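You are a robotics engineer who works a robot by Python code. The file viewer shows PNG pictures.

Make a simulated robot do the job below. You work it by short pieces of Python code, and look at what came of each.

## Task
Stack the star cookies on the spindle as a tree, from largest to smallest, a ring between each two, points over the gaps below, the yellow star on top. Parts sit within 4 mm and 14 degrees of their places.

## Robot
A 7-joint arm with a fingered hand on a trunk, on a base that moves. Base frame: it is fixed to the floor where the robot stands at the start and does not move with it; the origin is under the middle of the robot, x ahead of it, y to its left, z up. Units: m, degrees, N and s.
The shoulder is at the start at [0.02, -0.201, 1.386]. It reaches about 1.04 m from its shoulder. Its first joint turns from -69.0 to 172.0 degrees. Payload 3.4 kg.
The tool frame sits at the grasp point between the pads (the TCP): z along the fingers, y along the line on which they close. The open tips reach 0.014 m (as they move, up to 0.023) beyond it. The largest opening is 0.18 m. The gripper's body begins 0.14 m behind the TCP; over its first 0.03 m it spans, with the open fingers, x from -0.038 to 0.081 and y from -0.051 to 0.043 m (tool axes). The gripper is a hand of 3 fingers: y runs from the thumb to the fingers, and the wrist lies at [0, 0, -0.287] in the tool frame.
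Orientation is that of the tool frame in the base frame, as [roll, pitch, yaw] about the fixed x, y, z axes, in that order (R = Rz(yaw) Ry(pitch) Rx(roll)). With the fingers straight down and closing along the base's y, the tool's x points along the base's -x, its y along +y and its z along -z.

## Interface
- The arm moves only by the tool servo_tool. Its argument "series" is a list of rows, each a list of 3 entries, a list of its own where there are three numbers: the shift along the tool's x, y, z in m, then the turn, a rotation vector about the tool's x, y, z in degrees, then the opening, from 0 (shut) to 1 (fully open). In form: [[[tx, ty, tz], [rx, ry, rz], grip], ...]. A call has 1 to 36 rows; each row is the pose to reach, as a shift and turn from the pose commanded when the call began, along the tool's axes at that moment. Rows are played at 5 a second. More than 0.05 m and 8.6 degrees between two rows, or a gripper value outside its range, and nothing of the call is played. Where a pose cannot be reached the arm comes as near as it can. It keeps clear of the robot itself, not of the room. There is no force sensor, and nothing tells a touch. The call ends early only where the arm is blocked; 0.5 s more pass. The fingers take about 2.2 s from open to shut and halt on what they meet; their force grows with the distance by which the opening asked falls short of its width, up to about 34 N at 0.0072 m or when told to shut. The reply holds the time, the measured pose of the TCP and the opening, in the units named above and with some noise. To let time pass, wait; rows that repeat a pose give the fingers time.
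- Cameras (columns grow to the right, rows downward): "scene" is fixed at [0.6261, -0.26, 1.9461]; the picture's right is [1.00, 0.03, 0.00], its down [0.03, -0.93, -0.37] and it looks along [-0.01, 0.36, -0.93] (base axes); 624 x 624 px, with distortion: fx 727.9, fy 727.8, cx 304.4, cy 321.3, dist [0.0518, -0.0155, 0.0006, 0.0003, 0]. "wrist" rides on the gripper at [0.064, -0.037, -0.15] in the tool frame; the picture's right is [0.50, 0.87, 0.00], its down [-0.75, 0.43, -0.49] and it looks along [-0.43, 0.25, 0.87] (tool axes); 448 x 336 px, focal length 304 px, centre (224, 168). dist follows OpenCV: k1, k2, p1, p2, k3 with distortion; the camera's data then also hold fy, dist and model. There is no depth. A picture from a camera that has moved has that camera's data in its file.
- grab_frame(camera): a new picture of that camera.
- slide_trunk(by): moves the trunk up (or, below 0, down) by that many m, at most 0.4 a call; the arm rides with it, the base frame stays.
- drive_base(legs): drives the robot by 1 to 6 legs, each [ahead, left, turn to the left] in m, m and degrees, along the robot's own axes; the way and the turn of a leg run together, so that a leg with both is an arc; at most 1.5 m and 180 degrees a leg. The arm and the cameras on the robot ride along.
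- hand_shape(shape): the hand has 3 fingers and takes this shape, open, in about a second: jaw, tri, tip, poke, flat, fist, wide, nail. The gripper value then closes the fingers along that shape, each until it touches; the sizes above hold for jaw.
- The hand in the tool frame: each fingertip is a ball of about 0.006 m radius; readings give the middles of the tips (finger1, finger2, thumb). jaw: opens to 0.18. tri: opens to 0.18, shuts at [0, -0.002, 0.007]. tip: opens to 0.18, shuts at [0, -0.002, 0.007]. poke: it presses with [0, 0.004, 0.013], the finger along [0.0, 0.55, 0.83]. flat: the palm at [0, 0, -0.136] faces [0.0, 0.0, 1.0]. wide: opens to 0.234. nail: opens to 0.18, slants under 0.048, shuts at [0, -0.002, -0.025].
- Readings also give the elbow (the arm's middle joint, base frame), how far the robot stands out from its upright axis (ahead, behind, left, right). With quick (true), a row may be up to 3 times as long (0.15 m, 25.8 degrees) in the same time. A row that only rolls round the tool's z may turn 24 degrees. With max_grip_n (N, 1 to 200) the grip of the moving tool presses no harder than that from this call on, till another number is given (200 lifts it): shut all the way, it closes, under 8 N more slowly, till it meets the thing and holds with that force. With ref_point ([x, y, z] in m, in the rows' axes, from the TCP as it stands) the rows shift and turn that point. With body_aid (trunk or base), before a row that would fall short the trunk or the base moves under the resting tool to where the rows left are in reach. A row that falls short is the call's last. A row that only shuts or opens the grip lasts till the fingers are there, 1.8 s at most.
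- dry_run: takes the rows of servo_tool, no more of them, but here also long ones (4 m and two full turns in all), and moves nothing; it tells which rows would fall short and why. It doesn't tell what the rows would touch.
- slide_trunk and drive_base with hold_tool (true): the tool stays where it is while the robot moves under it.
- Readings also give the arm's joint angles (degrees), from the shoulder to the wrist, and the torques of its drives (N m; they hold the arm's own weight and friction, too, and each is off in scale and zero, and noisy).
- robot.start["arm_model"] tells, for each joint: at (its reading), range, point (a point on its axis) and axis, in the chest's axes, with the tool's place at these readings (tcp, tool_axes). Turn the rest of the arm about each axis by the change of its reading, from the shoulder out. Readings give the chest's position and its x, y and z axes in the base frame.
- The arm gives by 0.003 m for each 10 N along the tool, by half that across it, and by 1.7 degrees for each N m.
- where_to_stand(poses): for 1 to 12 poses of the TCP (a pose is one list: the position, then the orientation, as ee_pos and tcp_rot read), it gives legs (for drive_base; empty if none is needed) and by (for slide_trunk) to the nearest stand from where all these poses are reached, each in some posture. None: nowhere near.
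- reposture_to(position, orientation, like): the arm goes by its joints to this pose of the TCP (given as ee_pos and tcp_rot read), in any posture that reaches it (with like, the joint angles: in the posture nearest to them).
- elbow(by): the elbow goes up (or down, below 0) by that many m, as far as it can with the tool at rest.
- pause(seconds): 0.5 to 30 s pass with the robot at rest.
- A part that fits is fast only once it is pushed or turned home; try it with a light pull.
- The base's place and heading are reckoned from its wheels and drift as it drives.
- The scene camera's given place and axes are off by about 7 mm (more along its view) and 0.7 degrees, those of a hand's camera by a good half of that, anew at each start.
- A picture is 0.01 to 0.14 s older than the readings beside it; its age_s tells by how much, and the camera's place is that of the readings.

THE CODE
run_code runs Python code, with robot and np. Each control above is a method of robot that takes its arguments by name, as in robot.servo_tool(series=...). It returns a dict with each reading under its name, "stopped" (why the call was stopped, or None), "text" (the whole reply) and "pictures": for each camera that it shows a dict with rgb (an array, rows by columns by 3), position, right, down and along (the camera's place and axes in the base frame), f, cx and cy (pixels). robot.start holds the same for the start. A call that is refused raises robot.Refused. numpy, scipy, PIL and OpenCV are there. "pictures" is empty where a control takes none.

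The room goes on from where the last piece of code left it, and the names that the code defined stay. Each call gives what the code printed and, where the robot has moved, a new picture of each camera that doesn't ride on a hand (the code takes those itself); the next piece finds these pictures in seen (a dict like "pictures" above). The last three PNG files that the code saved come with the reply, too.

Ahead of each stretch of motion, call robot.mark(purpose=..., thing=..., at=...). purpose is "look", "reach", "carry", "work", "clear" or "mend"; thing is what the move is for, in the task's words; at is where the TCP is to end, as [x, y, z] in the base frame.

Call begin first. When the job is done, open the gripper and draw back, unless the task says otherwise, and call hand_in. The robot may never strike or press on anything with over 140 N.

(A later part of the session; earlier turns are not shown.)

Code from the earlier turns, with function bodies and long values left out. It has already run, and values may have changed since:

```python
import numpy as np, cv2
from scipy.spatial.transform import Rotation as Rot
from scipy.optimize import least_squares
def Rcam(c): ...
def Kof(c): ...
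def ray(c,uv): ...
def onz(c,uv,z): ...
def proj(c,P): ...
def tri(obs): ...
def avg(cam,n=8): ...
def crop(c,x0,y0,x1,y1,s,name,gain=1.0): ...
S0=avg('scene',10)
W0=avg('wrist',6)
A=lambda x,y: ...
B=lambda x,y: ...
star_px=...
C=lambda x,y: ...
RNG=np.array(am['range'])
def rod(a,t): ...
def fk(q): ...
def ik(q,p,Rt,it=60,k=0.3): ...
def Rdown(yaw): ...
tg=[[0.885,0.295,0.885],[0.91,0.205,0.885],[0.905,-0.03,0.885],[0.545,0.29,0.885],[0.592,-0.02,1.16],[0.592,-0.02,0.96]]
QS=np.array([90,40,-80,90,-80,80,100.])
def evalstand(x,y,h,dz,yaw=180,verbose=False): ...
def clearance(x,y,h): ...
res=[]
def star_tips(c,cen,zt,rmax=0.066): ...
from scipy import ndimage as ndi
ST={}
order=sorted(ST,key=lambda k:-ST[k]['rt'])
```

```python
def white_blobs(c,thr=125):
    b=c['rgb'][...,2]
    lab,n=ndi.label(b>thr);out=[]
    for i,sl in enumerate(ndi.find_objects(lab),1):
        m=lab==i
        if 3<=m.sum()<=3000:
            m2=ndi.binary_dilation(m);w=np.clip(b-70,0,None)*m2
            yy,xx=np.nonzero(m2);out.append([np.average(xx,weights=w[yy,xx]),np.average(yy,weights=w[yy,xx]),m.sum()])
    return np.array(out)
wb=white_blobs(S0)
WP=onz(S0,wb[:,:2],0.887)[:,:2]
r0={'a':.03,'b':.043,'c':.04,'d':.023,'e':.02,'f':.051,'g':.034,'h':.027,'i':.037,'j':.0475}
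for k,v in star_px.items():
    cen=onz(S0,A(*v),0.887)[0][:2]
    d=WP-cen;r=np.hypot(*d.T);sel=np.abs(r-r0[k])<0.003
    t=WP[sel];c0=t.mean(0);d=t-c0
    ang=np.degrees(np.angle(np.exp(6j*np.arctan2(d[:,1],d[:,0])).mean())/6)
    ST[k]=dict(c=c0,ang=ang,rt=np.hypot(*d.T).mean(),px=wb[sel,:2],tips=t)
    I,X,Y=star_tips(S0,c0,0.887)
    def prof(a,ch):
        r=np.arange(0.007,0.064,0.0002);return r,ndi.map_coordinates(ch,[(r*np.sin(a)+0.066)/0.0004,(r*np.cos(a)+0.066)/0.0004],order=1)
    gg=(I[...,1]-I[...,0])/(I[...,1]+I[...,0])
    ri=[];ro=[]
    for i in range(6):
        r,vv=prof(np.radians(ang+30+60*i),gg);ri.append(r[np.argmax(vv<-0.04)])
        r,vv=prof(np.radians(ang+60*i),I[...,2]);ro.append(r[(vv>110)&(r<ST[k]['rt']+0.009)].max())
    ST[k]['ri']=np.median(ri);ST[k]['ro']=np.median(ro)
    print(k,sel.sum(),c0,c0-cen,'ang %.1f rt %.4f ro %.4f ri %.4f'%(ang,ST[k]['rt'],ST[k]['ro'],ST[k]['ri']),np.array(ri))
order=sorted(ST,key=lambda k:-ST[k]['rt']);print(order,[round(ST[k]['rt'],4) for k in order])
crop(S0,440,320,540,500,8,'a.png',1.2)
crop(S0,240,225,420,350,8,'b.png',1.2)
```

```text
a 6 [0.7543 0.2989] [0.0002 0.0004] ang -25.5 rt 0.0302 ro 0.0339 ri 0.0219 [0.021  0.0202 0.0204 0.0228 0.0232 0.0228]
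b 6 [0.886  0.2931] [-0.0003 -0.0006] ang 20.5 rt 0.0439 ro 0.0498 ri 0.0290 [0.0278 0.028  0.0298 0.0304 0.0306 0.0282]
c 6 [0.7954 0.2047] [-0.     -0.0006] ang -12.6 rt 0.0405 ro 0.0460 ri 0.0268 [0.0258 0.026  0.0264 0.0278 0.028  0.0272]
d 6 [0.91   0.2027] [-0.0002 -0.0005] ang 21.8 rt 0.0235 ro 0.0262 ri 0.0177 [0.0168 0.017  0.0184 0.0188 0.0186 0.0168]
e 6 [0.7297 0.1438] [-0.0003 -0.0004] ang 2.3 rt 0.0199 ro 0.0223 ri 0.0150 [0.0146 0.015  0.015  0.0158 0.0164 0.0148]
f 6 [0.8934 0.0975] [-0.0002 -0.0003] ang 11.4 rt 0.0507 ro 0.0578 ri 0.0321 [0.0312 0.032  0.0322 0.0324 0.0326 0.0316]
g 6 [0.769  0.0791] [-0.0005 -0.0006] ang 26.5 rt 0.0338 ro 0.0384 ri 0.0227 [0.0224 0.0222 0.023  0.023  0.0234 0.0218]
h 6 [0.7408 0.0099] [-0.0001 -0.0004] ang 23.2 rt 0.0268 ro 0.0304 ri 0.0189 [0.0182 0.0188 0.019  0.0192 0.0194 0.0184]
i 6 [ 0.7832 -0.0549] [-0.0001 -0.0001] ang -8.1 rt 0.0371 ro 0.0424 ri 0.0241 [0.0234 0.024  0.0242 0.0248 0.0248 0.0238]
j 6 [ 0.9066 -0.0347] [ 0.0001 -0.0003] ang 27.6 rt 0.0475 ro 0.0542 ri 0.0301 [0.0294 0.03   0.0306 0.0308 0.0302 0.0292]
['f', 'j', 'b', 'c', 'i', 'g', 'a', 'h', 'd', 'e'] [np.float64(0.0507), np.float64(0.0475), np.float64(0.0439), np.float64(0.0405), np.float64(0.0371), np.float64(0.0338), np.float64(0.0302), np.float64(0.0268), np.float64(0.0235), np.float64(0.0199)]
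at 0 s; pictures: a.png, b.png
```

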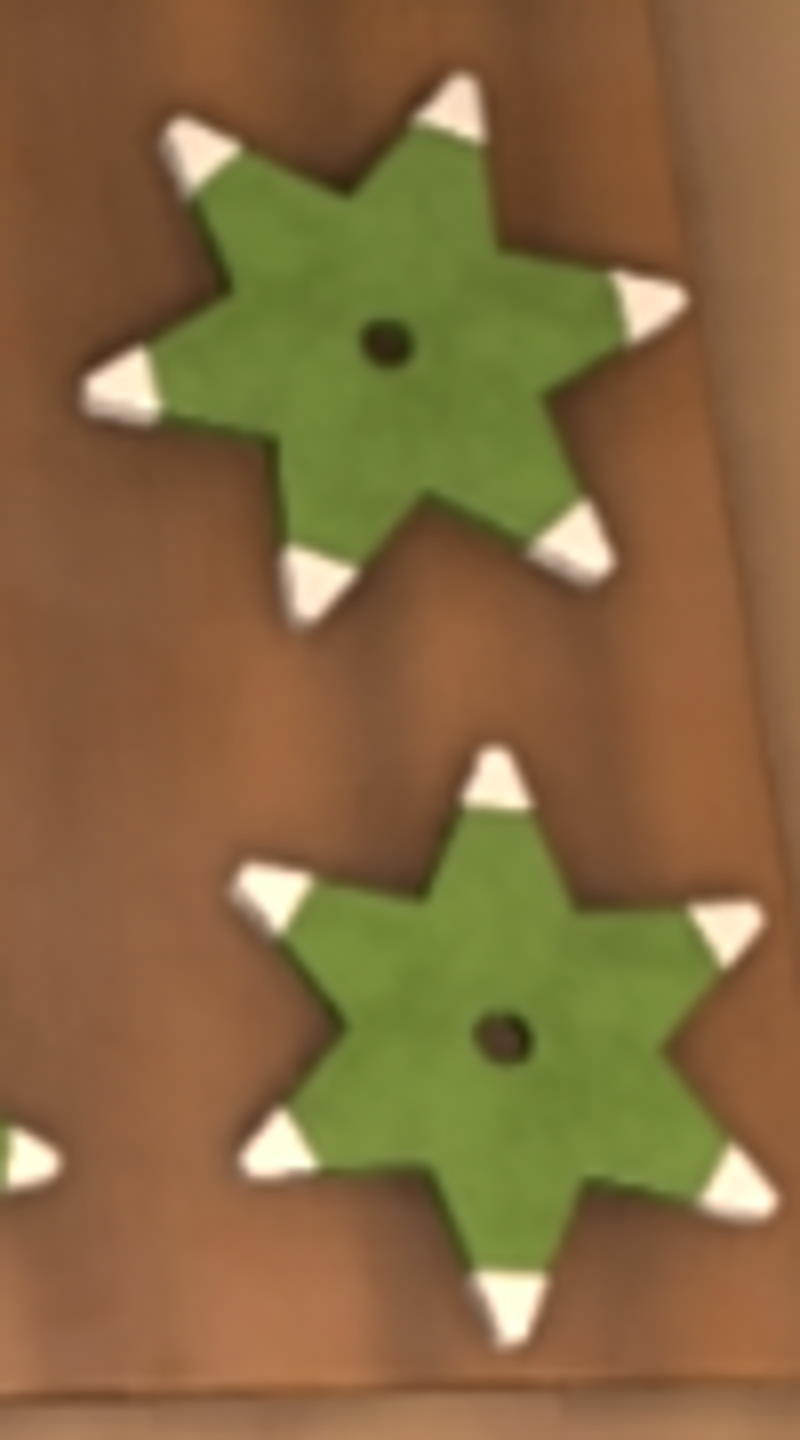

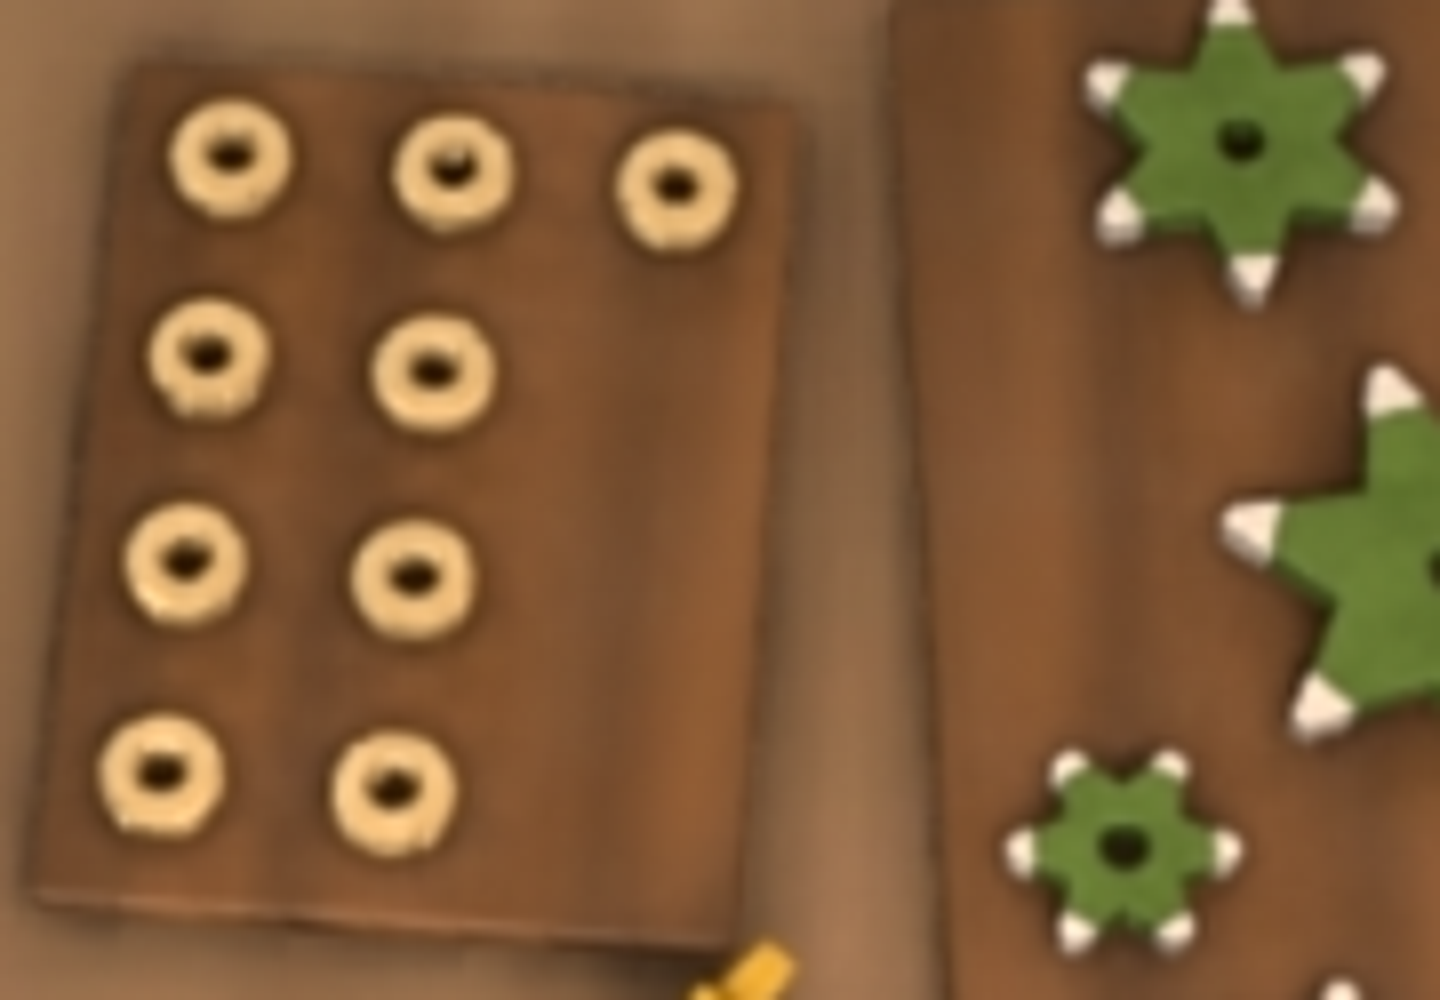

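```python
print(evalstand(0.285,-0.18,56,-0.10,yaw=180+45,verbose=True), clearance(0.285,-0.18,56))
fr=[robot.grab_frame(camera='wrist')['pictures']['wrist'] for i in range(5)]
print(np.array([np.r_[f['position'],f['along']] for f in fr]))
th=np.radians(56);V=np.array([[np.sin(th),-(1-np.cos(th))],[1-np.cos(th),np.sin(th)]])/th
v=np.linalg.solve(V,[0.285,-0.18]);print(v)
robot.mark(purpose='reach',thing='largest star cookie',at=[0.893,0.0975,0.885])
r=robot.drive_base(legs=[[float(v[0]),float(v[1]),56.0]])
print(r['text'])
W1=avg('wrist',6)
crop(W1,0,0,448,336,3,'a.png')
```

```text
[0.885, 0.295, 0.885] [ 81.  21. -91.  29. -90.  81.  52.] 0.0 elbow [ 0.76 -0.03  1.23]
[0.91, 0.205, 0.885] [ 81.  39. -92.  52. -91.  80.  58.] 0.0 elbow [ 0.82 -0.13  1.24]
[0.905, -0.03, 0.885] [ 74.  74. -87.  91. -94.  77.  62.] 0.0 elbow [ 0.84 -0.37  1.25]
[0.545, 0.29, 0.885] [ 84.  15. -98.  76. -94.  79. 106.] 0.0 elbow [ 0.73 -0.    1.24]
[0.592, -0.02, 1.16] [ 123.   58. -100.  128.  -65.   93.  115.] 0.0 elbow [ 0.83 -0.28  1.41]
[0.592, -0.02, 0.96] [ 89.  59. -96. 134. -95.  85. 120.] 0.0 elbow [ 0.85 -0.26  1.28]
10.32151673188946 0.07093338116392811
[[ 0.3476 -0.4799  1.2785  0.4256  0.2465 -0.8707]
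 [ 0.3476 -0.4799  1.2785  0.4256  0.2465 -0.8707]
 [ 0.3476 -0.4799  1.2785  0.4256  0.2465 -0.8707]
 [ 0.3476 -0.4799  1.2785  0.4256  0.2465 -0.8707]
 [ 0.3476 -0.4799  1.2785  0.4256  0.2465 -0.8707]]
[ 0.174  -0.3047]
clock: 3.5
ee_pos: [0.8796, -0.0801, 1.1287]
tcp_rot: [179.9, -0.1, -123.9]
finger_gap: 0.18
shape: jaw
fingertips: [[0.0832, 0.0475, 0.007], [-0.0829, 0.0472, 0.0071], [0.0003, -0.0958, 0.0068]]
joint angles: [-19.5, 104.6, 13.4, 104.0, -78.3, 80.4, 107.3]
joint torques: [14.52, 19.94, 12.27, -2.45, 0.57, 0.1, -0.23]
elbow: [0.8036, -0.4207, 1.4753]
trunk travel left (down, up): [-0.491, 0.051]
robot x, y, heading: [0.2831, -0.1719, 56.1]
stands out: [0.504, 0.26, 0.27, 0.655]
chest position: [0.2927, -0.1776, 1.3855]
chest axes: [[0.558, 0.8298, -0.0032], [-0.8298, 0.558, 0.0061], [0.0068, -0.0008, 1.0]]
at 3 s; pictures: scene, a.png
```

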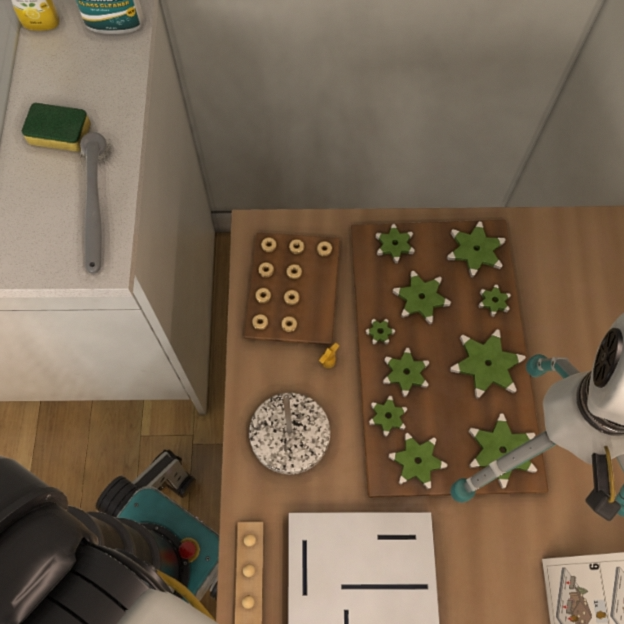

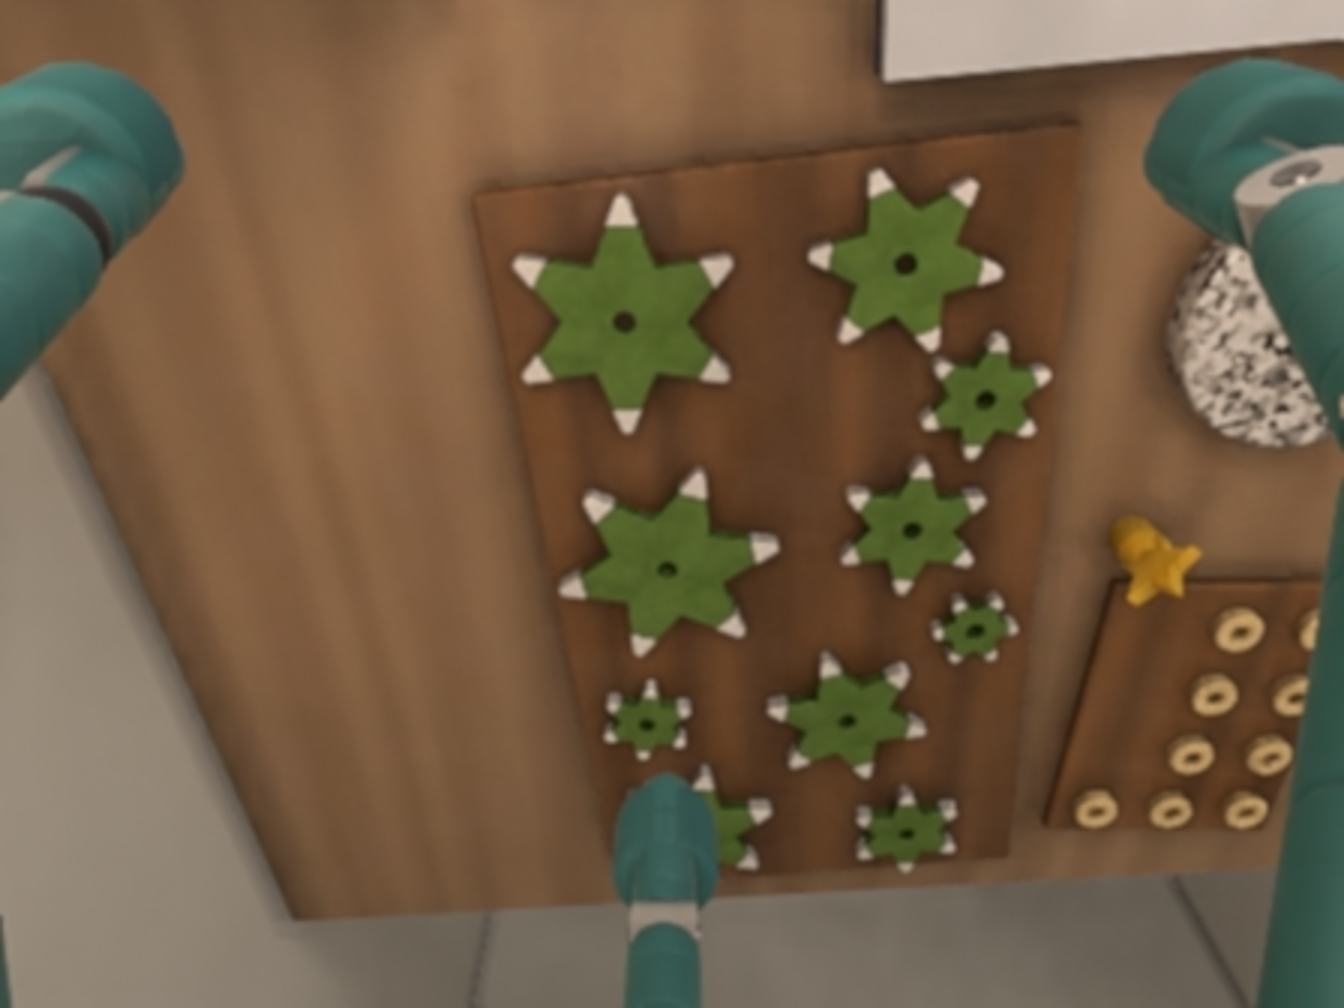

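```python
def chest(r): return np.array(r['chest position']),np.array(r['chest axes']).T
def ikw(r,p,yaw,seed,dz=0,**kw):
    c,Rc=chest(r);c=c+[0,0,dz]
    q,e,pts=ik(seed,Rc.T@(np.array(p)-c),Rc.T@Rdown(yaw),**kw);return q,e,Rc@pts[3]+c
c,Rc=chest(r)
qa=np.array(r['joint angles'])
print(Rc@fk(qa)[0]+c)
for seed in (QS,[105,55,-100,80,-70,80,90],[120,60,-110,80,-60,70,90]):
    qb,e,el=ikw(r,[0.893,0.0975,1.10],251.4,np.array(seed,float));print(qb.round(0),e,el)
    for s in np.linspace(0,1,7):
        P,R,pts,_=fk(qa+(qb-qa)*s);print('  ',(Rc@P+c).round(3),(Rc@R)[:,2].round(2),(Rc@pts[3]+c).round(2))
S1=avg('scene',4)
crop(S1,0,400,300,624,4,'a.png',1.6)
crop(W1,350,150,448,290,8,'b.png',1.3)
```

```text
[ 0.8741 -0.0782  1.1328]
[ 95.  59. -97.  80. -87.  87.  96.] 3.668121544924787e-16 [ 0.8479 -0.2563  1.4014]
   [ 0.874 -0.078  1.133] [ 0. -0. -1.] [ 0.81 -0.42  1.47]
   [ 0.898 -0.104  1.11 ] [-0.06  0.06 -1.  ] [ 0.8  -0.46  1.43]
   [ 0.897 -0.093  1.077] [-0.13  0.12 -0.98] [ 0.8  -0.46  1.38]
   [ 0.884 -0.051  1.051] [-0.2   0.15 -0.97] [ 0.81 -0.43  1.34]
   [0.87  0.006 1.043] [-0.22  0.13 -0.97] [ 0.83 -0.37  1.33]
   [0.869 0.06  1.058] [-0.16  0.07 -0.98] [ 0.84 -0.31  1.35]
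   [0.893 0.097 1.1  ] [ 0.  0. -1.] [ 0.85 -0.26  1.4 ]
[ 96.  59. -98.  80. -86.  87.  96.] 4.2682358661947883e-16 [ 0.8478 -0.2562  1.4036]
   [ 0.874 -0.078  1.133] [ 0. -0. -1.] [ 0.81 -0.42  1.47]
   [ 0.897 -0.103  1.11 ] [-0.06  0.06 -1.  ] [ 0.8  -0.46  1.43]
   [ 0.896 -0.093  1.077] [-0.13  0.12 -0.98] [ 0.8  -0.46  1.38]
   [ 0.883 -0.05   1.05 ] [-0.2   0.15 -0.97] [ 0.81 -0.43  1.34]
   [0.869 0.007 1.042] [-0.22  0.13 -0.97] [ 0.83 -0.37  1.33]
   [0.868 0.06  1.057] [-0.16  0.07 -0.98] [ 0.84 -0.31  1.35]
   [0.893 0.097 1.1  ] [ 0.  0. -1.] [ 0.85 -0.26  1.4 ]
[ 96.  59. -99.  80. -86.  87.  96.] 1.6281488837042255e-16 [ 0.8478 -0.2561  1.4044]
   [ 0.874 -0.078  1.133] [ 0. -0. -1.] [ 0.81 -0.42  1.47]
   [ 0.897 -0.103  1.11 ] [-0.06  0.06 -1.  ] [ 0.8  -0.46  1.43]
   [ 0.896 -0.092  1.076] [-0.14  0.12 -0.98] [ 0.8  -0.46  1.38]
   [ 0.882 -0.05   1.05 ] [-0.2   0.15 -0.97] [ 0.81 -0.43  1.34]
   [0.868 0.007 1.042] [-0.22  0.13 -0.97] [ 0.83 -0.37  1.33]
   [0.867 0.061 1.057] [-0.16  0.07 -0.98] [ 0.84 -0.31  1.35]
   [0.893 0.097 1.1  ] [ 0.  0. -1.] [ 0.85 -0.26  1.4 ]
at 3 s; pictures: a.png, b.png
```

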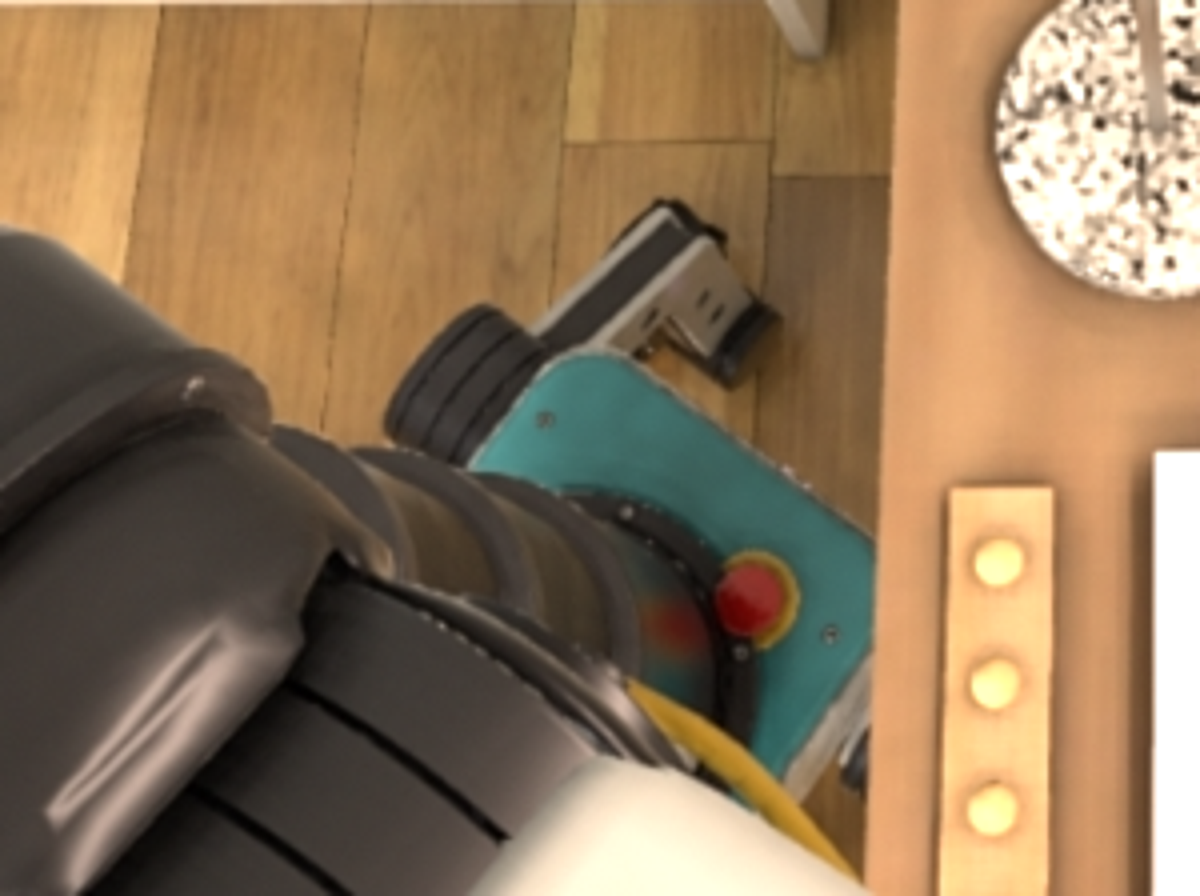

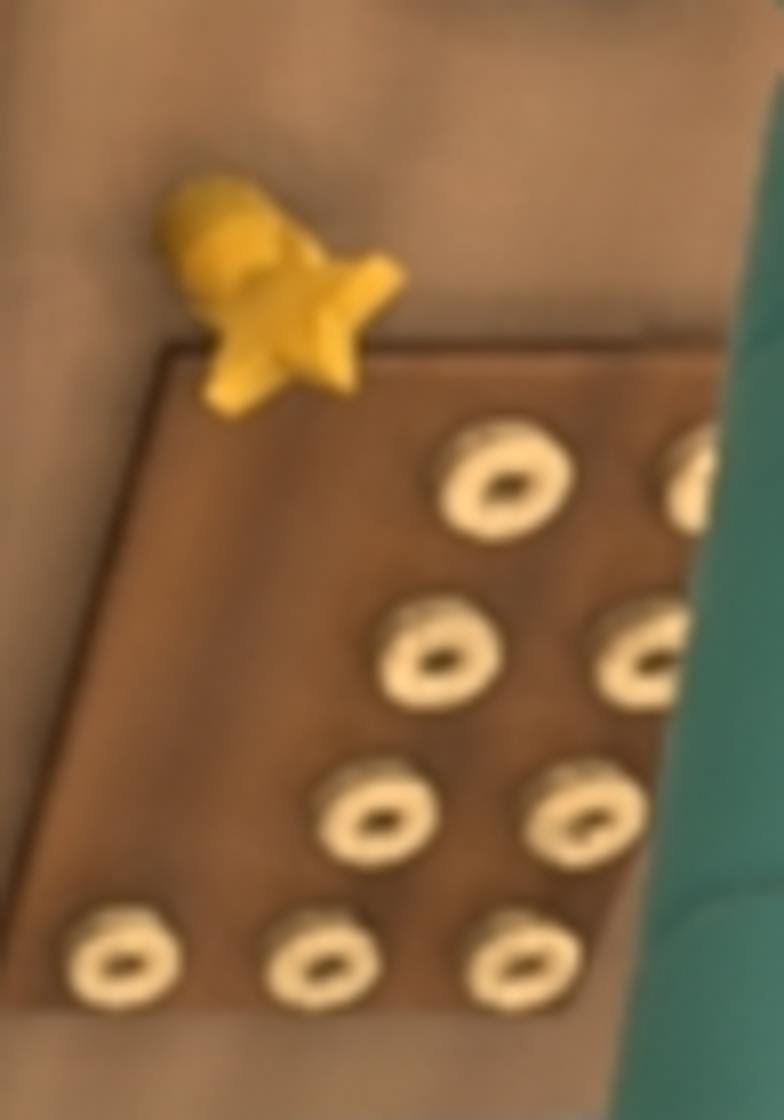

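```python
r1=r
qb,e,el=ikw(r,[0.893,0.0975,1.07],251.4,QS)
r=robot.reposture_to(position=[0.893,0.0975,1.07],orientation=[180,0,251.4-360],like=[float(x) for x in qb])
print(r['text']); r2=r
W2=avg('wrist',6)
r=robot.slide_trunk(by=-0.09)
print(r['text']); r3=r
W3=avg('wrist',6)
crop(W2,0,0,448,336,3,'a.png');crop(W3,0,0,448,336,3,'b.png')
```

```text
clock: 9.0
ee_pos: [0.8932, 0.0987, 1.0696]
tcp_rot: [179.9, -0.2, -108.5]
finger_gap: 0.18
shape: jaw
fingertips: [[0.0832, 0.0475, 0.007], [-0.0829, 0.0472, 0.0071], [0.0003, -0.0958, 0.0068]]
joint angles: [-51.0, 136.4, 22.4, 83.3, -53.7, 60.1, 87.6]
joint torques: [26.49, 9.11, 8.56, -3.77, 0.47, 0.11, -0.14]
elbow: [0.8079, -0.2135, 1.5201]
trunk travel left (down, up): [-0.491, 0.051]
robot x, y, heading: [0.283, -0.1718, 56.1]
stands out: [0.643, 0.26, 0.27, 0.546]
chest position: [0.2926, -0.1743, 1.3642]
chest axes: [[0.558, 0.8298, -0.0057], [-0.8298, 0.5581, 0.0051], [0.0074, 0.0019, 1.0]]
clock: 10.8
ee_pos: [0.8923, 0.0984, 0.9816]
tcp_rot: [179.9, -0.1, -108.5]
finger_gap: 0.18
shape: jaw
fingertips: [[0.0832, 0.0475, 0.007], [-0.0829, 0.0472, 0.0071], [0.0003, -0.0958, 0.0068]]
joint angles: [-43.8, 145.9, 5.6, 87.1, -37.1, 50.6, 78.6]
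joint torques: [25.26, 10.14, 5.54, -4.79, 0.54, -0.02, -0.19]
elbow: [0.7809, -0.1783, 1.479]
trunk travel left (down, up): [-0.381, 0.162]
robot x, y, heading: [0.283, -0.1718, 56.1]
stands out: [0.643, 0.26, 0.27, 0.496]
chest position: [0.2954, -0.1693, 1.2745]
chest axes: [[0.5578, 0.8296, -0.0246], [-0.8298, 0.558, 0.0048], [0.0177, 0.0177, 0.9997]]
at 11 s; pictures: scene, a.png, b.png
```

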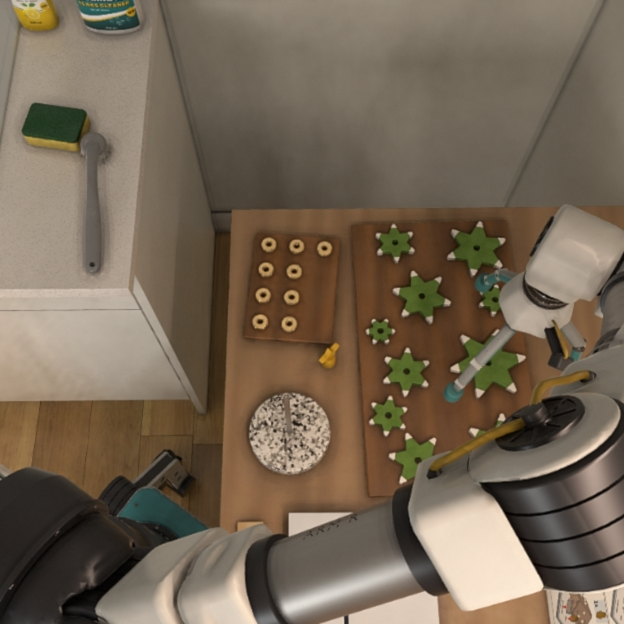

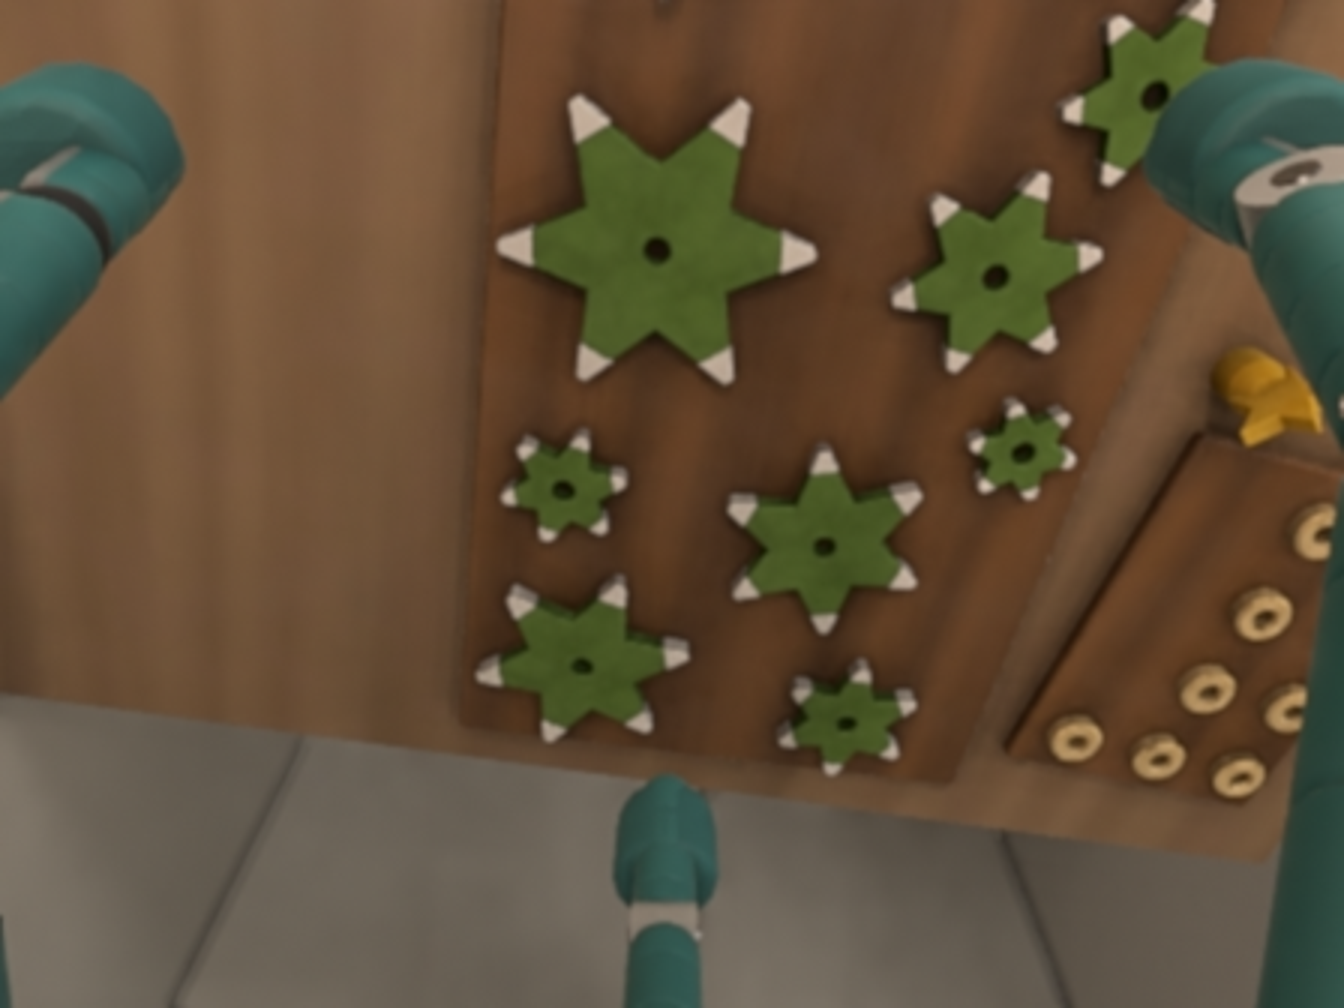

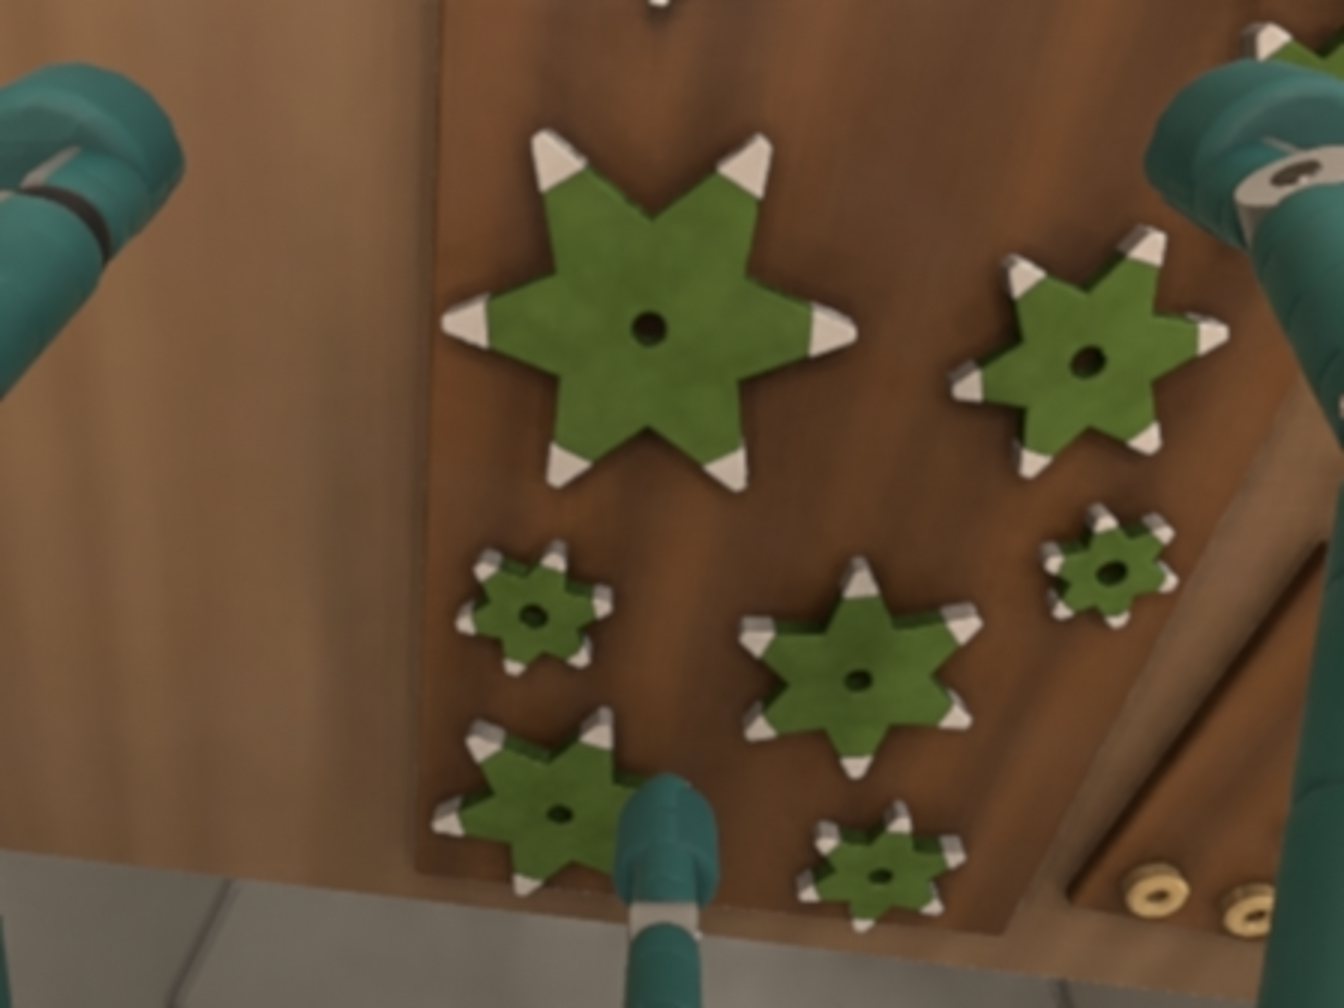

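```python
# nominal hand-eye from readings
def pose(r): return np.array(r['ee_pos'],float),Rot.from_euler('xyz',r['tcp_rot'],degrees=True).as_matrix()
hs=[]
for r_,W in ((robot.start,W0),(r1,W1),(r2,W2),(r3,W3)):
    p,R=pose(r_);t=R.T@(np.array(W['position'])-p);Rc_=Rcam(W)@R;hs.append((t,Rc_));print(t,Rc_.ravel())
HT=np.mean([h[0] for h in hs],0);HR=Rot.from_matrix([h[1] for h in hs]).mean().as_matrix()
def toolpose(W):
    R=Rcam(W).T@HR;return np.array(W['position'])-R@HT,R
def camof(W,he,dp=np.zeros(6)):
    p,R=toolpose(W)
    R=Rot.from_rotvec(dp[3:]).as_matrix()@R;p=p+dp[:3]
    M=Rot.from_rotvec(he[3:6]).as_matrix()@HR@R.T
    return dict(position=p+R@(HT+he[:3]),right=M[0],down=M[1],along=M[2],f=304.*(1+(he[6] if len(he)>6 else 0)),cx=223.5,cy=167.5,rgb=W['rgb'])
def upim(c,s=4): return cv2.resize(c['rgb'].astype(np.float32),None,fx=s,fy=s,interpolation=cv2.INTER_CUBIC)
def wtips(c,s=4):
    U=upim(c,s);b=U[...,2];red=U[...,0]
    m=(b>105)&(red>b*1.02)&(b>red*0.72)
    lab,n=ndi.label(m);out=[]
    for i,sl in enumerate(ndi.find_objects(lab),1):
        mm=lab[sl]==i
        if not(4*s*s<mm.sum()<1500*s*s): continue
        if sl[0].start<2*s or sl[1].start<2*s or sl[0].stop>b.shape[0]-2*s or sl[1].stop>b.shape[1]-2*s: continue
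        top=np.percentile(b[sl][mm],90);m2=mm&(b[sl]>0.8*top)
        yy,xx=np.nonzero(m2);out.append([(xx.mean()+sl[1].start+.5)/s-.5,(yy.mean()+sl[0].start+.5)/s-.5,m2.sum()/s/s])
    return np.array(out)
def holes(c,s=4):
    U=upim(c,s);g=(U[...,1]>U[...,0]*1.05)&(U[...,2]<U[...,1]*0.65)
    lab,n=ndi.label(g);out=[]
    for i,sl in enumerate(ndi.find_objects(lab),1):
        mm=lab[sl]==i
        if mm.sum()<100*s*s: continue
        G=U[sl][...,1];top=np.median(G[mm]);m2=mm&(G>0.72*top)
        h=ndi.binary_fill_holes(m2)&~m2;l2,n2=ndi.label(h)
        for j in range(1,n2+1):
            yy,xx=np.nonzero(l2==j)
            if len(yy)>8*s*s: out.append([(xx.mean()+sl[1].start+.5)/s-.5,(yy.mean()+sl[0].start+.5)/s-.5,len(yy)/s/s])
    return np.array(out)
for W in (W1,W2,W3):
    c=camof(W,np.zeros(6));h=holes(c);print(np.c_[h,onz(c,h[:,:2],0.885)[:,:2]]);print(len(wtips(c)))
h=holes(S0);print(np.c_[h,onz(S0,h[:,:2],0.887)[:,:2]])
```

```text
[ 0.0651 -0.037  -0.1503] [ 0.5019  0.8649  0.0019 -0.7524  0.4376 -0.4924 -0.4267  0.2457  0.8704]
[ 0.0625 -0.0359 -0.1501] [ 0.4992  0.8665 -0.003  -0.7548  0.4332 -0.4925 -0.4255  0.2481  0.8703]
[ 0.0633 -0.037  -0.1505] [ 0.5002  0.8659  0.0012 -0.7529  0.4356 -0.4934 -0.4278  0.2459  0.8698]
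[ 0.0638 -0.0356 -0.1494] [ 0.4996  0.8662  0.0016 -0.7539  0.4358 -0.4917 -0.4266  0.2444  0.8708]
[[301.4271  87.5793  46.5      0.7791  -0.0413]
 [207.6655 106.9351  42.875    0.9028  -0.0241]
 [328.1093 132.8831  32.8125   0.7381   0.0252]
 [303.5975 176.3251  27.25     0.7681   0.0943]
 [222.0541 189.2282  24.6875   0.893    0.1087]
 [324.6984 209.9369  20.4375   0.7302   0.1608]
 [282.0216 239.9538  18.4375   0.7975   0.2205]
 [215.1401 241.195   14.5      0.9126   0.2148]
 [301.8159 277.5228  11.625    0.7581   0.3171]]
59
[[218.6059  82.9878  69.375    0.8966   0.1097]
 [331.4694  91.9373  63.75     0.7718   0.0944]
 [340.7052 150.4772  45.5625   0.7338   0.1606]
 [187.3563 162.9144  39.25     0.9159   0.2152]
 [274.4599 181.8104  39.1875   0.8009   0.2205]
 [193.6666 221.6078  30.0625   0.8939   0.3067]
 [281.6959 240.7403  24.25     0.7619   0.3166]]
47
[[215.9908 109.0248 114.8125   0.8958   0.1088]
 [362.2728 120.2029 106.0625   0.7715   0.0937]
 [370.2935 190.5128  68.625    0.7337   0.1595]
 [177.4662 204.8714  60.125    0.9149   0.2138]
 [285.6648 226.2796  56.1875   0.8009   0.2188]
 [186.233  270.9617  42.6875   0.8933   0.305 ]
 [293.2292 291.5947  31.5      0.7617   0.3145]]
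43
[[476.2989 247.6655  28.9375   0.8861   0.2932]
 [394.6818 242.308   26.125    0.7542   0.2986]
 [421.3845 295.8174  31.1875   0.7954   0.205 ]
 [494.7634 299.2311  28.5625   0.9104   0.203 ]
 [380.0828 330.5339  30.       0.7299   0.1439]
 [487.9218 362.5094  34.0625   0.8936   0.0975]
 [406.3077 371.0285  34.8125   0.7695   0.0795]
 [388.0343 414.9493  35.3125   0.7411   0.0102]
 [502.6024 449.3368  40.0625   0.9068  -0.0347]
 [417.6652 459.9659  40.0625   0.7834  -0.0549]]
at 11 s; pictures: none, as the robot has not moved
```

```python
print(robot.start['pictures']['wrist']['position'],W0['position'])
for W in (W0,W1,W2,W3):
    p,R=toolpose(W);print(p,Rot.from_matrix(R).as_euler('xyz',degrees=True))
keys=list(ST)
def star_pts(x):  # x: cx,cy,ang,rt
    a=np.radians(x[2]+60*np.arange(6));return np.r_[[[x[0],x[1]]],np.c_[x[0]+x[3]*np.cos(a),x[1]+x[3]*np.sin(a)]]
SP={k:np.r_[ST[k]['c']+[0.003,0.013],ST[k]['ang'],ST[k]['rt']] for k in keys}
def match(c,cam,SPx,z,present,tol=0.006,shift=None):
    h=holes(c);t=wtips(c);obs=[]
    H=onz(cam,h[:,:2],z)[:,:2] if len(h) else np.zeros((0,2));T=onz(cam,t[:,:2],z)[:,:2]
    for k in present:
        P=star_pts(SPx[k])
        if not len(H): continue
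        d=np.linalg.norm(H-P[0],axis=1)
        if d.min()>0.012: continue
        i=d.argmin();obs.append((k,0,h[i,:2]));P=P+H[i]-P[0]
        for j in range(1,7):
            d=np.linalg.norm(T-P[j],axis=1)
            if d.min()<0.0025: obs.append((k,j,t[d.argmin(),:2]))
    return obs
VIEWS=[]
for W in (W1,W2,W3): VIEWS.append(dict(W=W,obs=match(W,camof(W,np.zeros(6)),SP,0.885,keys)))
SOBS=match(S0,S0,{k:np.r_[ST[k]['c'],ST[k]['ang'],ST[k]['rt']] for k in keys},0.887,keys)
print([len(v['obs']) for v in VIEWS],len(SOBS))
def scam(x):
    M=Rot.from_rotvec(x[3:6]).as_matrix()@Rcam(S0);c=dict(S0);c.update(position=np.array(S0['position'])+x[:3],right=M[0],down=M[1],along=M[2]);return c
def bundle(sp=0.0005,sr=0.0007,extra=None):
    nv=len(VIEWS)
    def unpack(x): return x[:7],x[7],x[8:14],{k:x[14+4*i:18+4*i] for i,k in enumerate(keys)},x[54:54+6*nv].reshape(-1,6)
    def res(x,show=False):
        he,z,sc,S,dp=unpack(x);out=[he[:3]/0.004,he[3:6]/0.007,he[6:]/0.002,sc[:3]/0.015,sc[3:]/0.02,dp[:,:3].ravel()/sp,dp[:,3:].ravel()/sr]
        PP={k:np.c_[star_pts(S[k]),np.full(7,z)] for k in keys}
        for cam,obs in [(camof(v['W'],he,dp[i]),v['obs']) for i,v in enumerate(VIEWS)]+[(scam(sc),SOBS)]:
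            if not obs: continue
            e=proj(cam,[PP[k][j] for k,j,_ in obs])-np.array([o[2] for o in obs]);out.append(e.ravel()/0.35)
            if show: print('rms',np.sqrt((e**2).mean()).round(2),end=' ')
        if extra: out.append(extra(he))
        return np.concatenate(out)
    x0=np.r_[np.zeros(7),0.885,np.zeros(6),np.concatenate([SP[k] for k in keys]),np.zeros(6*nv)]
    s=least_squares(res,x0,x_scale='jac',loss='soft_l1');res(s.x,True)
    cov=np.linalg.inv(s.jac.T@s.jac);print('\nsd',np.sqrt(np.diag(cov))[:8])
    return unpack(s.x)
HE,ZS,SC,SPn,DP=bundle()
print(HE,ZS,SC);print(DP)
for k in order: print(k,SPn[k])
```

```text
[ 0.3476 -0.4799  1.2785] [ 0.3476 -0.4799  1.2785]
[ 0.4111 -0.4435  1.1284] [ 179.9732   -0.0645 -179.9906]
[ 0.8794 -0.0788  1.1287] [ 179.7303   -0.1964 -123.9685]
[0.894  0.0991 1.0702] [ 179.9091   -0.1258 -108.5005]
[0.8918 0.0984 0.9808] [ 179.9874   -0.1135 -108.5403]
[63, 49, 47] 70
rms 0.18 rms 0.13 rms 0.15 rms 0.12 
sd [0.0044 0.0031 0.0039 0.0019 0.0035 0.0058 0.0019 0.0042]
[-0.0039  0.0007  0.0002 -0.0023  0.0054 -0.0031  0.0001] 0.8808504033214625 [ 0.0002  0.0081  0.0032 -0.0113 -0.0028 -0.0285]
[[ 0.0002 -0.      0.0001 -0.0001 -0.0006  0.0004]
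 [-0.0008 -0.0001 -0.0002 -0.0002  0.0002 -0.0003]
 [ 0.0003  0.0002  0.0001  0.0002  0.0003 -0.0001]]
f [0.8978 0.1137 9.6658 0.0513]
j [ 0.9069 -0.0205 25.9619  0.0479]
b [ 0.8962  0.3128 18.6474  0.0445]
c [  0.802    0.2258 -14.2904   0.041 ]
i [ 0.782  -0.0372 -9.7615  0.0375]
g [ 0.7717  0.0991 24.5903  0.0341]
a [  0.7631   0.3229 -27.4008   0.0307]
h [ 0.7412  0.0297 21.5317  0.0272]
d [ 0.9178  0.2201 20.0939  0.0237]
e [0.7339 0.166  0.3889 0.0202]
at 11 s; pictures: none, as the robot has not moved
```

```python
CMD=dict(p=np.array([0.893,0.0975,0.98]),yaw=251.4,g=1.0,tilt=np.zeros(2))
def Rof(yaw,tilt=(0,0)): return Rot.from_rotvec(np.radians([tilt[0],tilt[1],0])).as_matrix()@Rdown(yaw)
def plan(wps,vmax=0.22,acc=0.45):
    # wps: dicts p, yaw, g, blend (corner radius), v (speed limit on the way to it)
    S=[np.r_[CMD['p'],CMD['yaw'],CMD['g'],CMD['tilt'],vmax]];bl=[0]
    for w in wps:
        l=S[-1];S.append(np.r_[w.get('p',l[:3]),w.get('yaw',l[3]),w.get('g',l[4]),w.get('tilt',l[5:7]),w.get('v',vmax)]);bl.append(w.get('blend',0.0))
    S=np.array(S);pts=[];cur=S[0].copy()
    for i in range(1,len(S)):
        cur[7]=S[i,7]
        if i<len(S)-1 and bl[i]>0:
            L1=np.linalg.norm(S[i,:3]-S[i-1,:3]);L2=np.linalg.norm(S[i+1,:3]-S[i,:3])
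            a=S[i]+(S[i-1]-S[i])*min(bl[i]/L1,0.5);b=S[i]+(S[i+1]-S[i])*min(bl[i]/L2,0.5);a[7]=S[i,7];b[7]=S[i+1,7]
            pts+=list(np.linspace(cur,a,60));t=np.linspace(0,1,60)[:,None];pts+=list((1-t)**2*a+2*t*(1-t)*S[i]+t**2*b);cur=b.copy()
        else: pts+=list(np.linspace(cur,S[i],60));cur=S[i].copy()
    P=np.array(pts);d=np.diff(P,axis=0)
    ds=np.max([np.linalg.norm(d[:,:3],axis=1),np.abs(d[:,3])/38*vmax,np.abs(d[:,4])/0.42*vmax,np.linalg.norm(d[:,5:7],axis=1)/20*vmax],axis=0)
    keep=np.r_[True,ds>1e-9];P=P[keep];ds=ds[ds>1e-9]
    v=P[:,7].copy();v[0]=v[-1]=0
    for i in range(1,len(v)): v[i]=min(v[i],np.sqrt(v[i-1]**2+2*acc*ds[i-1]))
    for i in range(len(v)-2,-1,-1): v[i]=min(v[i],np.sqrt(v[i+1]**2+2*acc*ds[i]))
    T=np.r_[0,np.cumsum(2*ds/(v[1:]+v[:-1]))];n=max(1,int(np.ceil(T[-1]/0.2)))
    tt=np.linspace(0,T[-1],n+1)[1:]
    return np.array([np.interp(tt,T,P[:,j]) for j in range(7)]).T
def rows_of(Q):
    R0=Rof(CMD['yaw'],CMD['tilt'])
    return [[[float(x) for x in R0.T@(q[:3]-CMD['p'])],[float(x) for x in Rot.from_matrix(R0.T@Rof(q[3],q[5:7])).as_rotvec(degrees=True)],float(np.clip(q[4],0,1))] for q in Q]
LOG=[]
def play(Q,**kw):
    global r
    r=robot.servo_tool(series=rows_of(Q),**kw);q=Q[-1]
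    CMD.update(p=q[:3].copy(),yaw=q[3],g=q[4],tilt=q[5:7].copy())
    LOG.append((dict(CMD),{k:v for k,v in r.items() if k!='pictures'}))
    print('t %.1f n %d'%(r['clock'],len(Q)),'stopped',r['stopped'],'cmd',CMD['p'],round(CMD['yaw'],1),'| meas',r['ee_pos'],r['tcp_rot'],'gap',r['finger_gap'],'\n   q',r['joint angles'],'elbow',r['elbow'],'chest z',r['chest position'][2],'\n   tq',r['joint torques'],'tips',r['fingertips'])
    extra=r['text'].split('clock:')[0].strip()
    if extra: print('   NOTE',extra)
    if r['stopped']: raise RuntimeError(r['text'])
    return r
def go(wps,vmax=0.22,**kw): return play(plan(wps,vmax),**kw)
def dry(wps,vmax=0.22): 
    d=robot.dry_run(series=rows_of(plan(wps,vmax)));return d['text']
gof=lambda rad:(rad-0.006)/0.09
cf=SPn['f']
print(dry([dict(p=[cf[0],cf[1],0.885],yaw=240+cf[2])]))
robot.mark(purpose='reach',thing='largest star cookie',at=[float(cf[0]),float(cf[1]),0.886])
go([dict(p=[cf[0],cf[1],0.915],yaw=240+cf[2],g=gof(0.052))])
W4=avg('wrist',6);print(toolpose(W4)[0],Rot.from_matrix(toolpose(W4)[1]).as_euler('xyz',degrees=True));r4=r
crop(W4,0,0,448,336,3,'a.png',1.3)
```

```text
every row is in reach
fingertips at the last pose, as now bent (base frame): [[0.824, 0.053, 0.878], [0.882, 0.208, 0.878], [0.988, 0.08, 0.878]]
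t 13.2 n 9 stopped None cmd [0.8978 0.1137 0.915 ] 249.7 | meas [0.8964, 0.1137, 0.9164] [179.7, 0.1, -110.2] gap 0.0913 
   q [-55.7, 142.0, 16.0, 81.2, -46.1, 50.0, 85.3] elbow [0.8082, -0.1683, 1.4192] chest z 1.2749 
   tq [27.37, 8.22, 7.27, -4.11, 0.47, 0.0, -0.14] tips [[0.0444, 0.0262, 0.0066], [-0.0452, 0.0264, 0.0063], [0.0002, -0.052, 0.0068]]
[0.8986 0.1151 0.9165] [ 179.787     0.1545 -110.277 ]
at 13 s; pictures: scene, a.png
```

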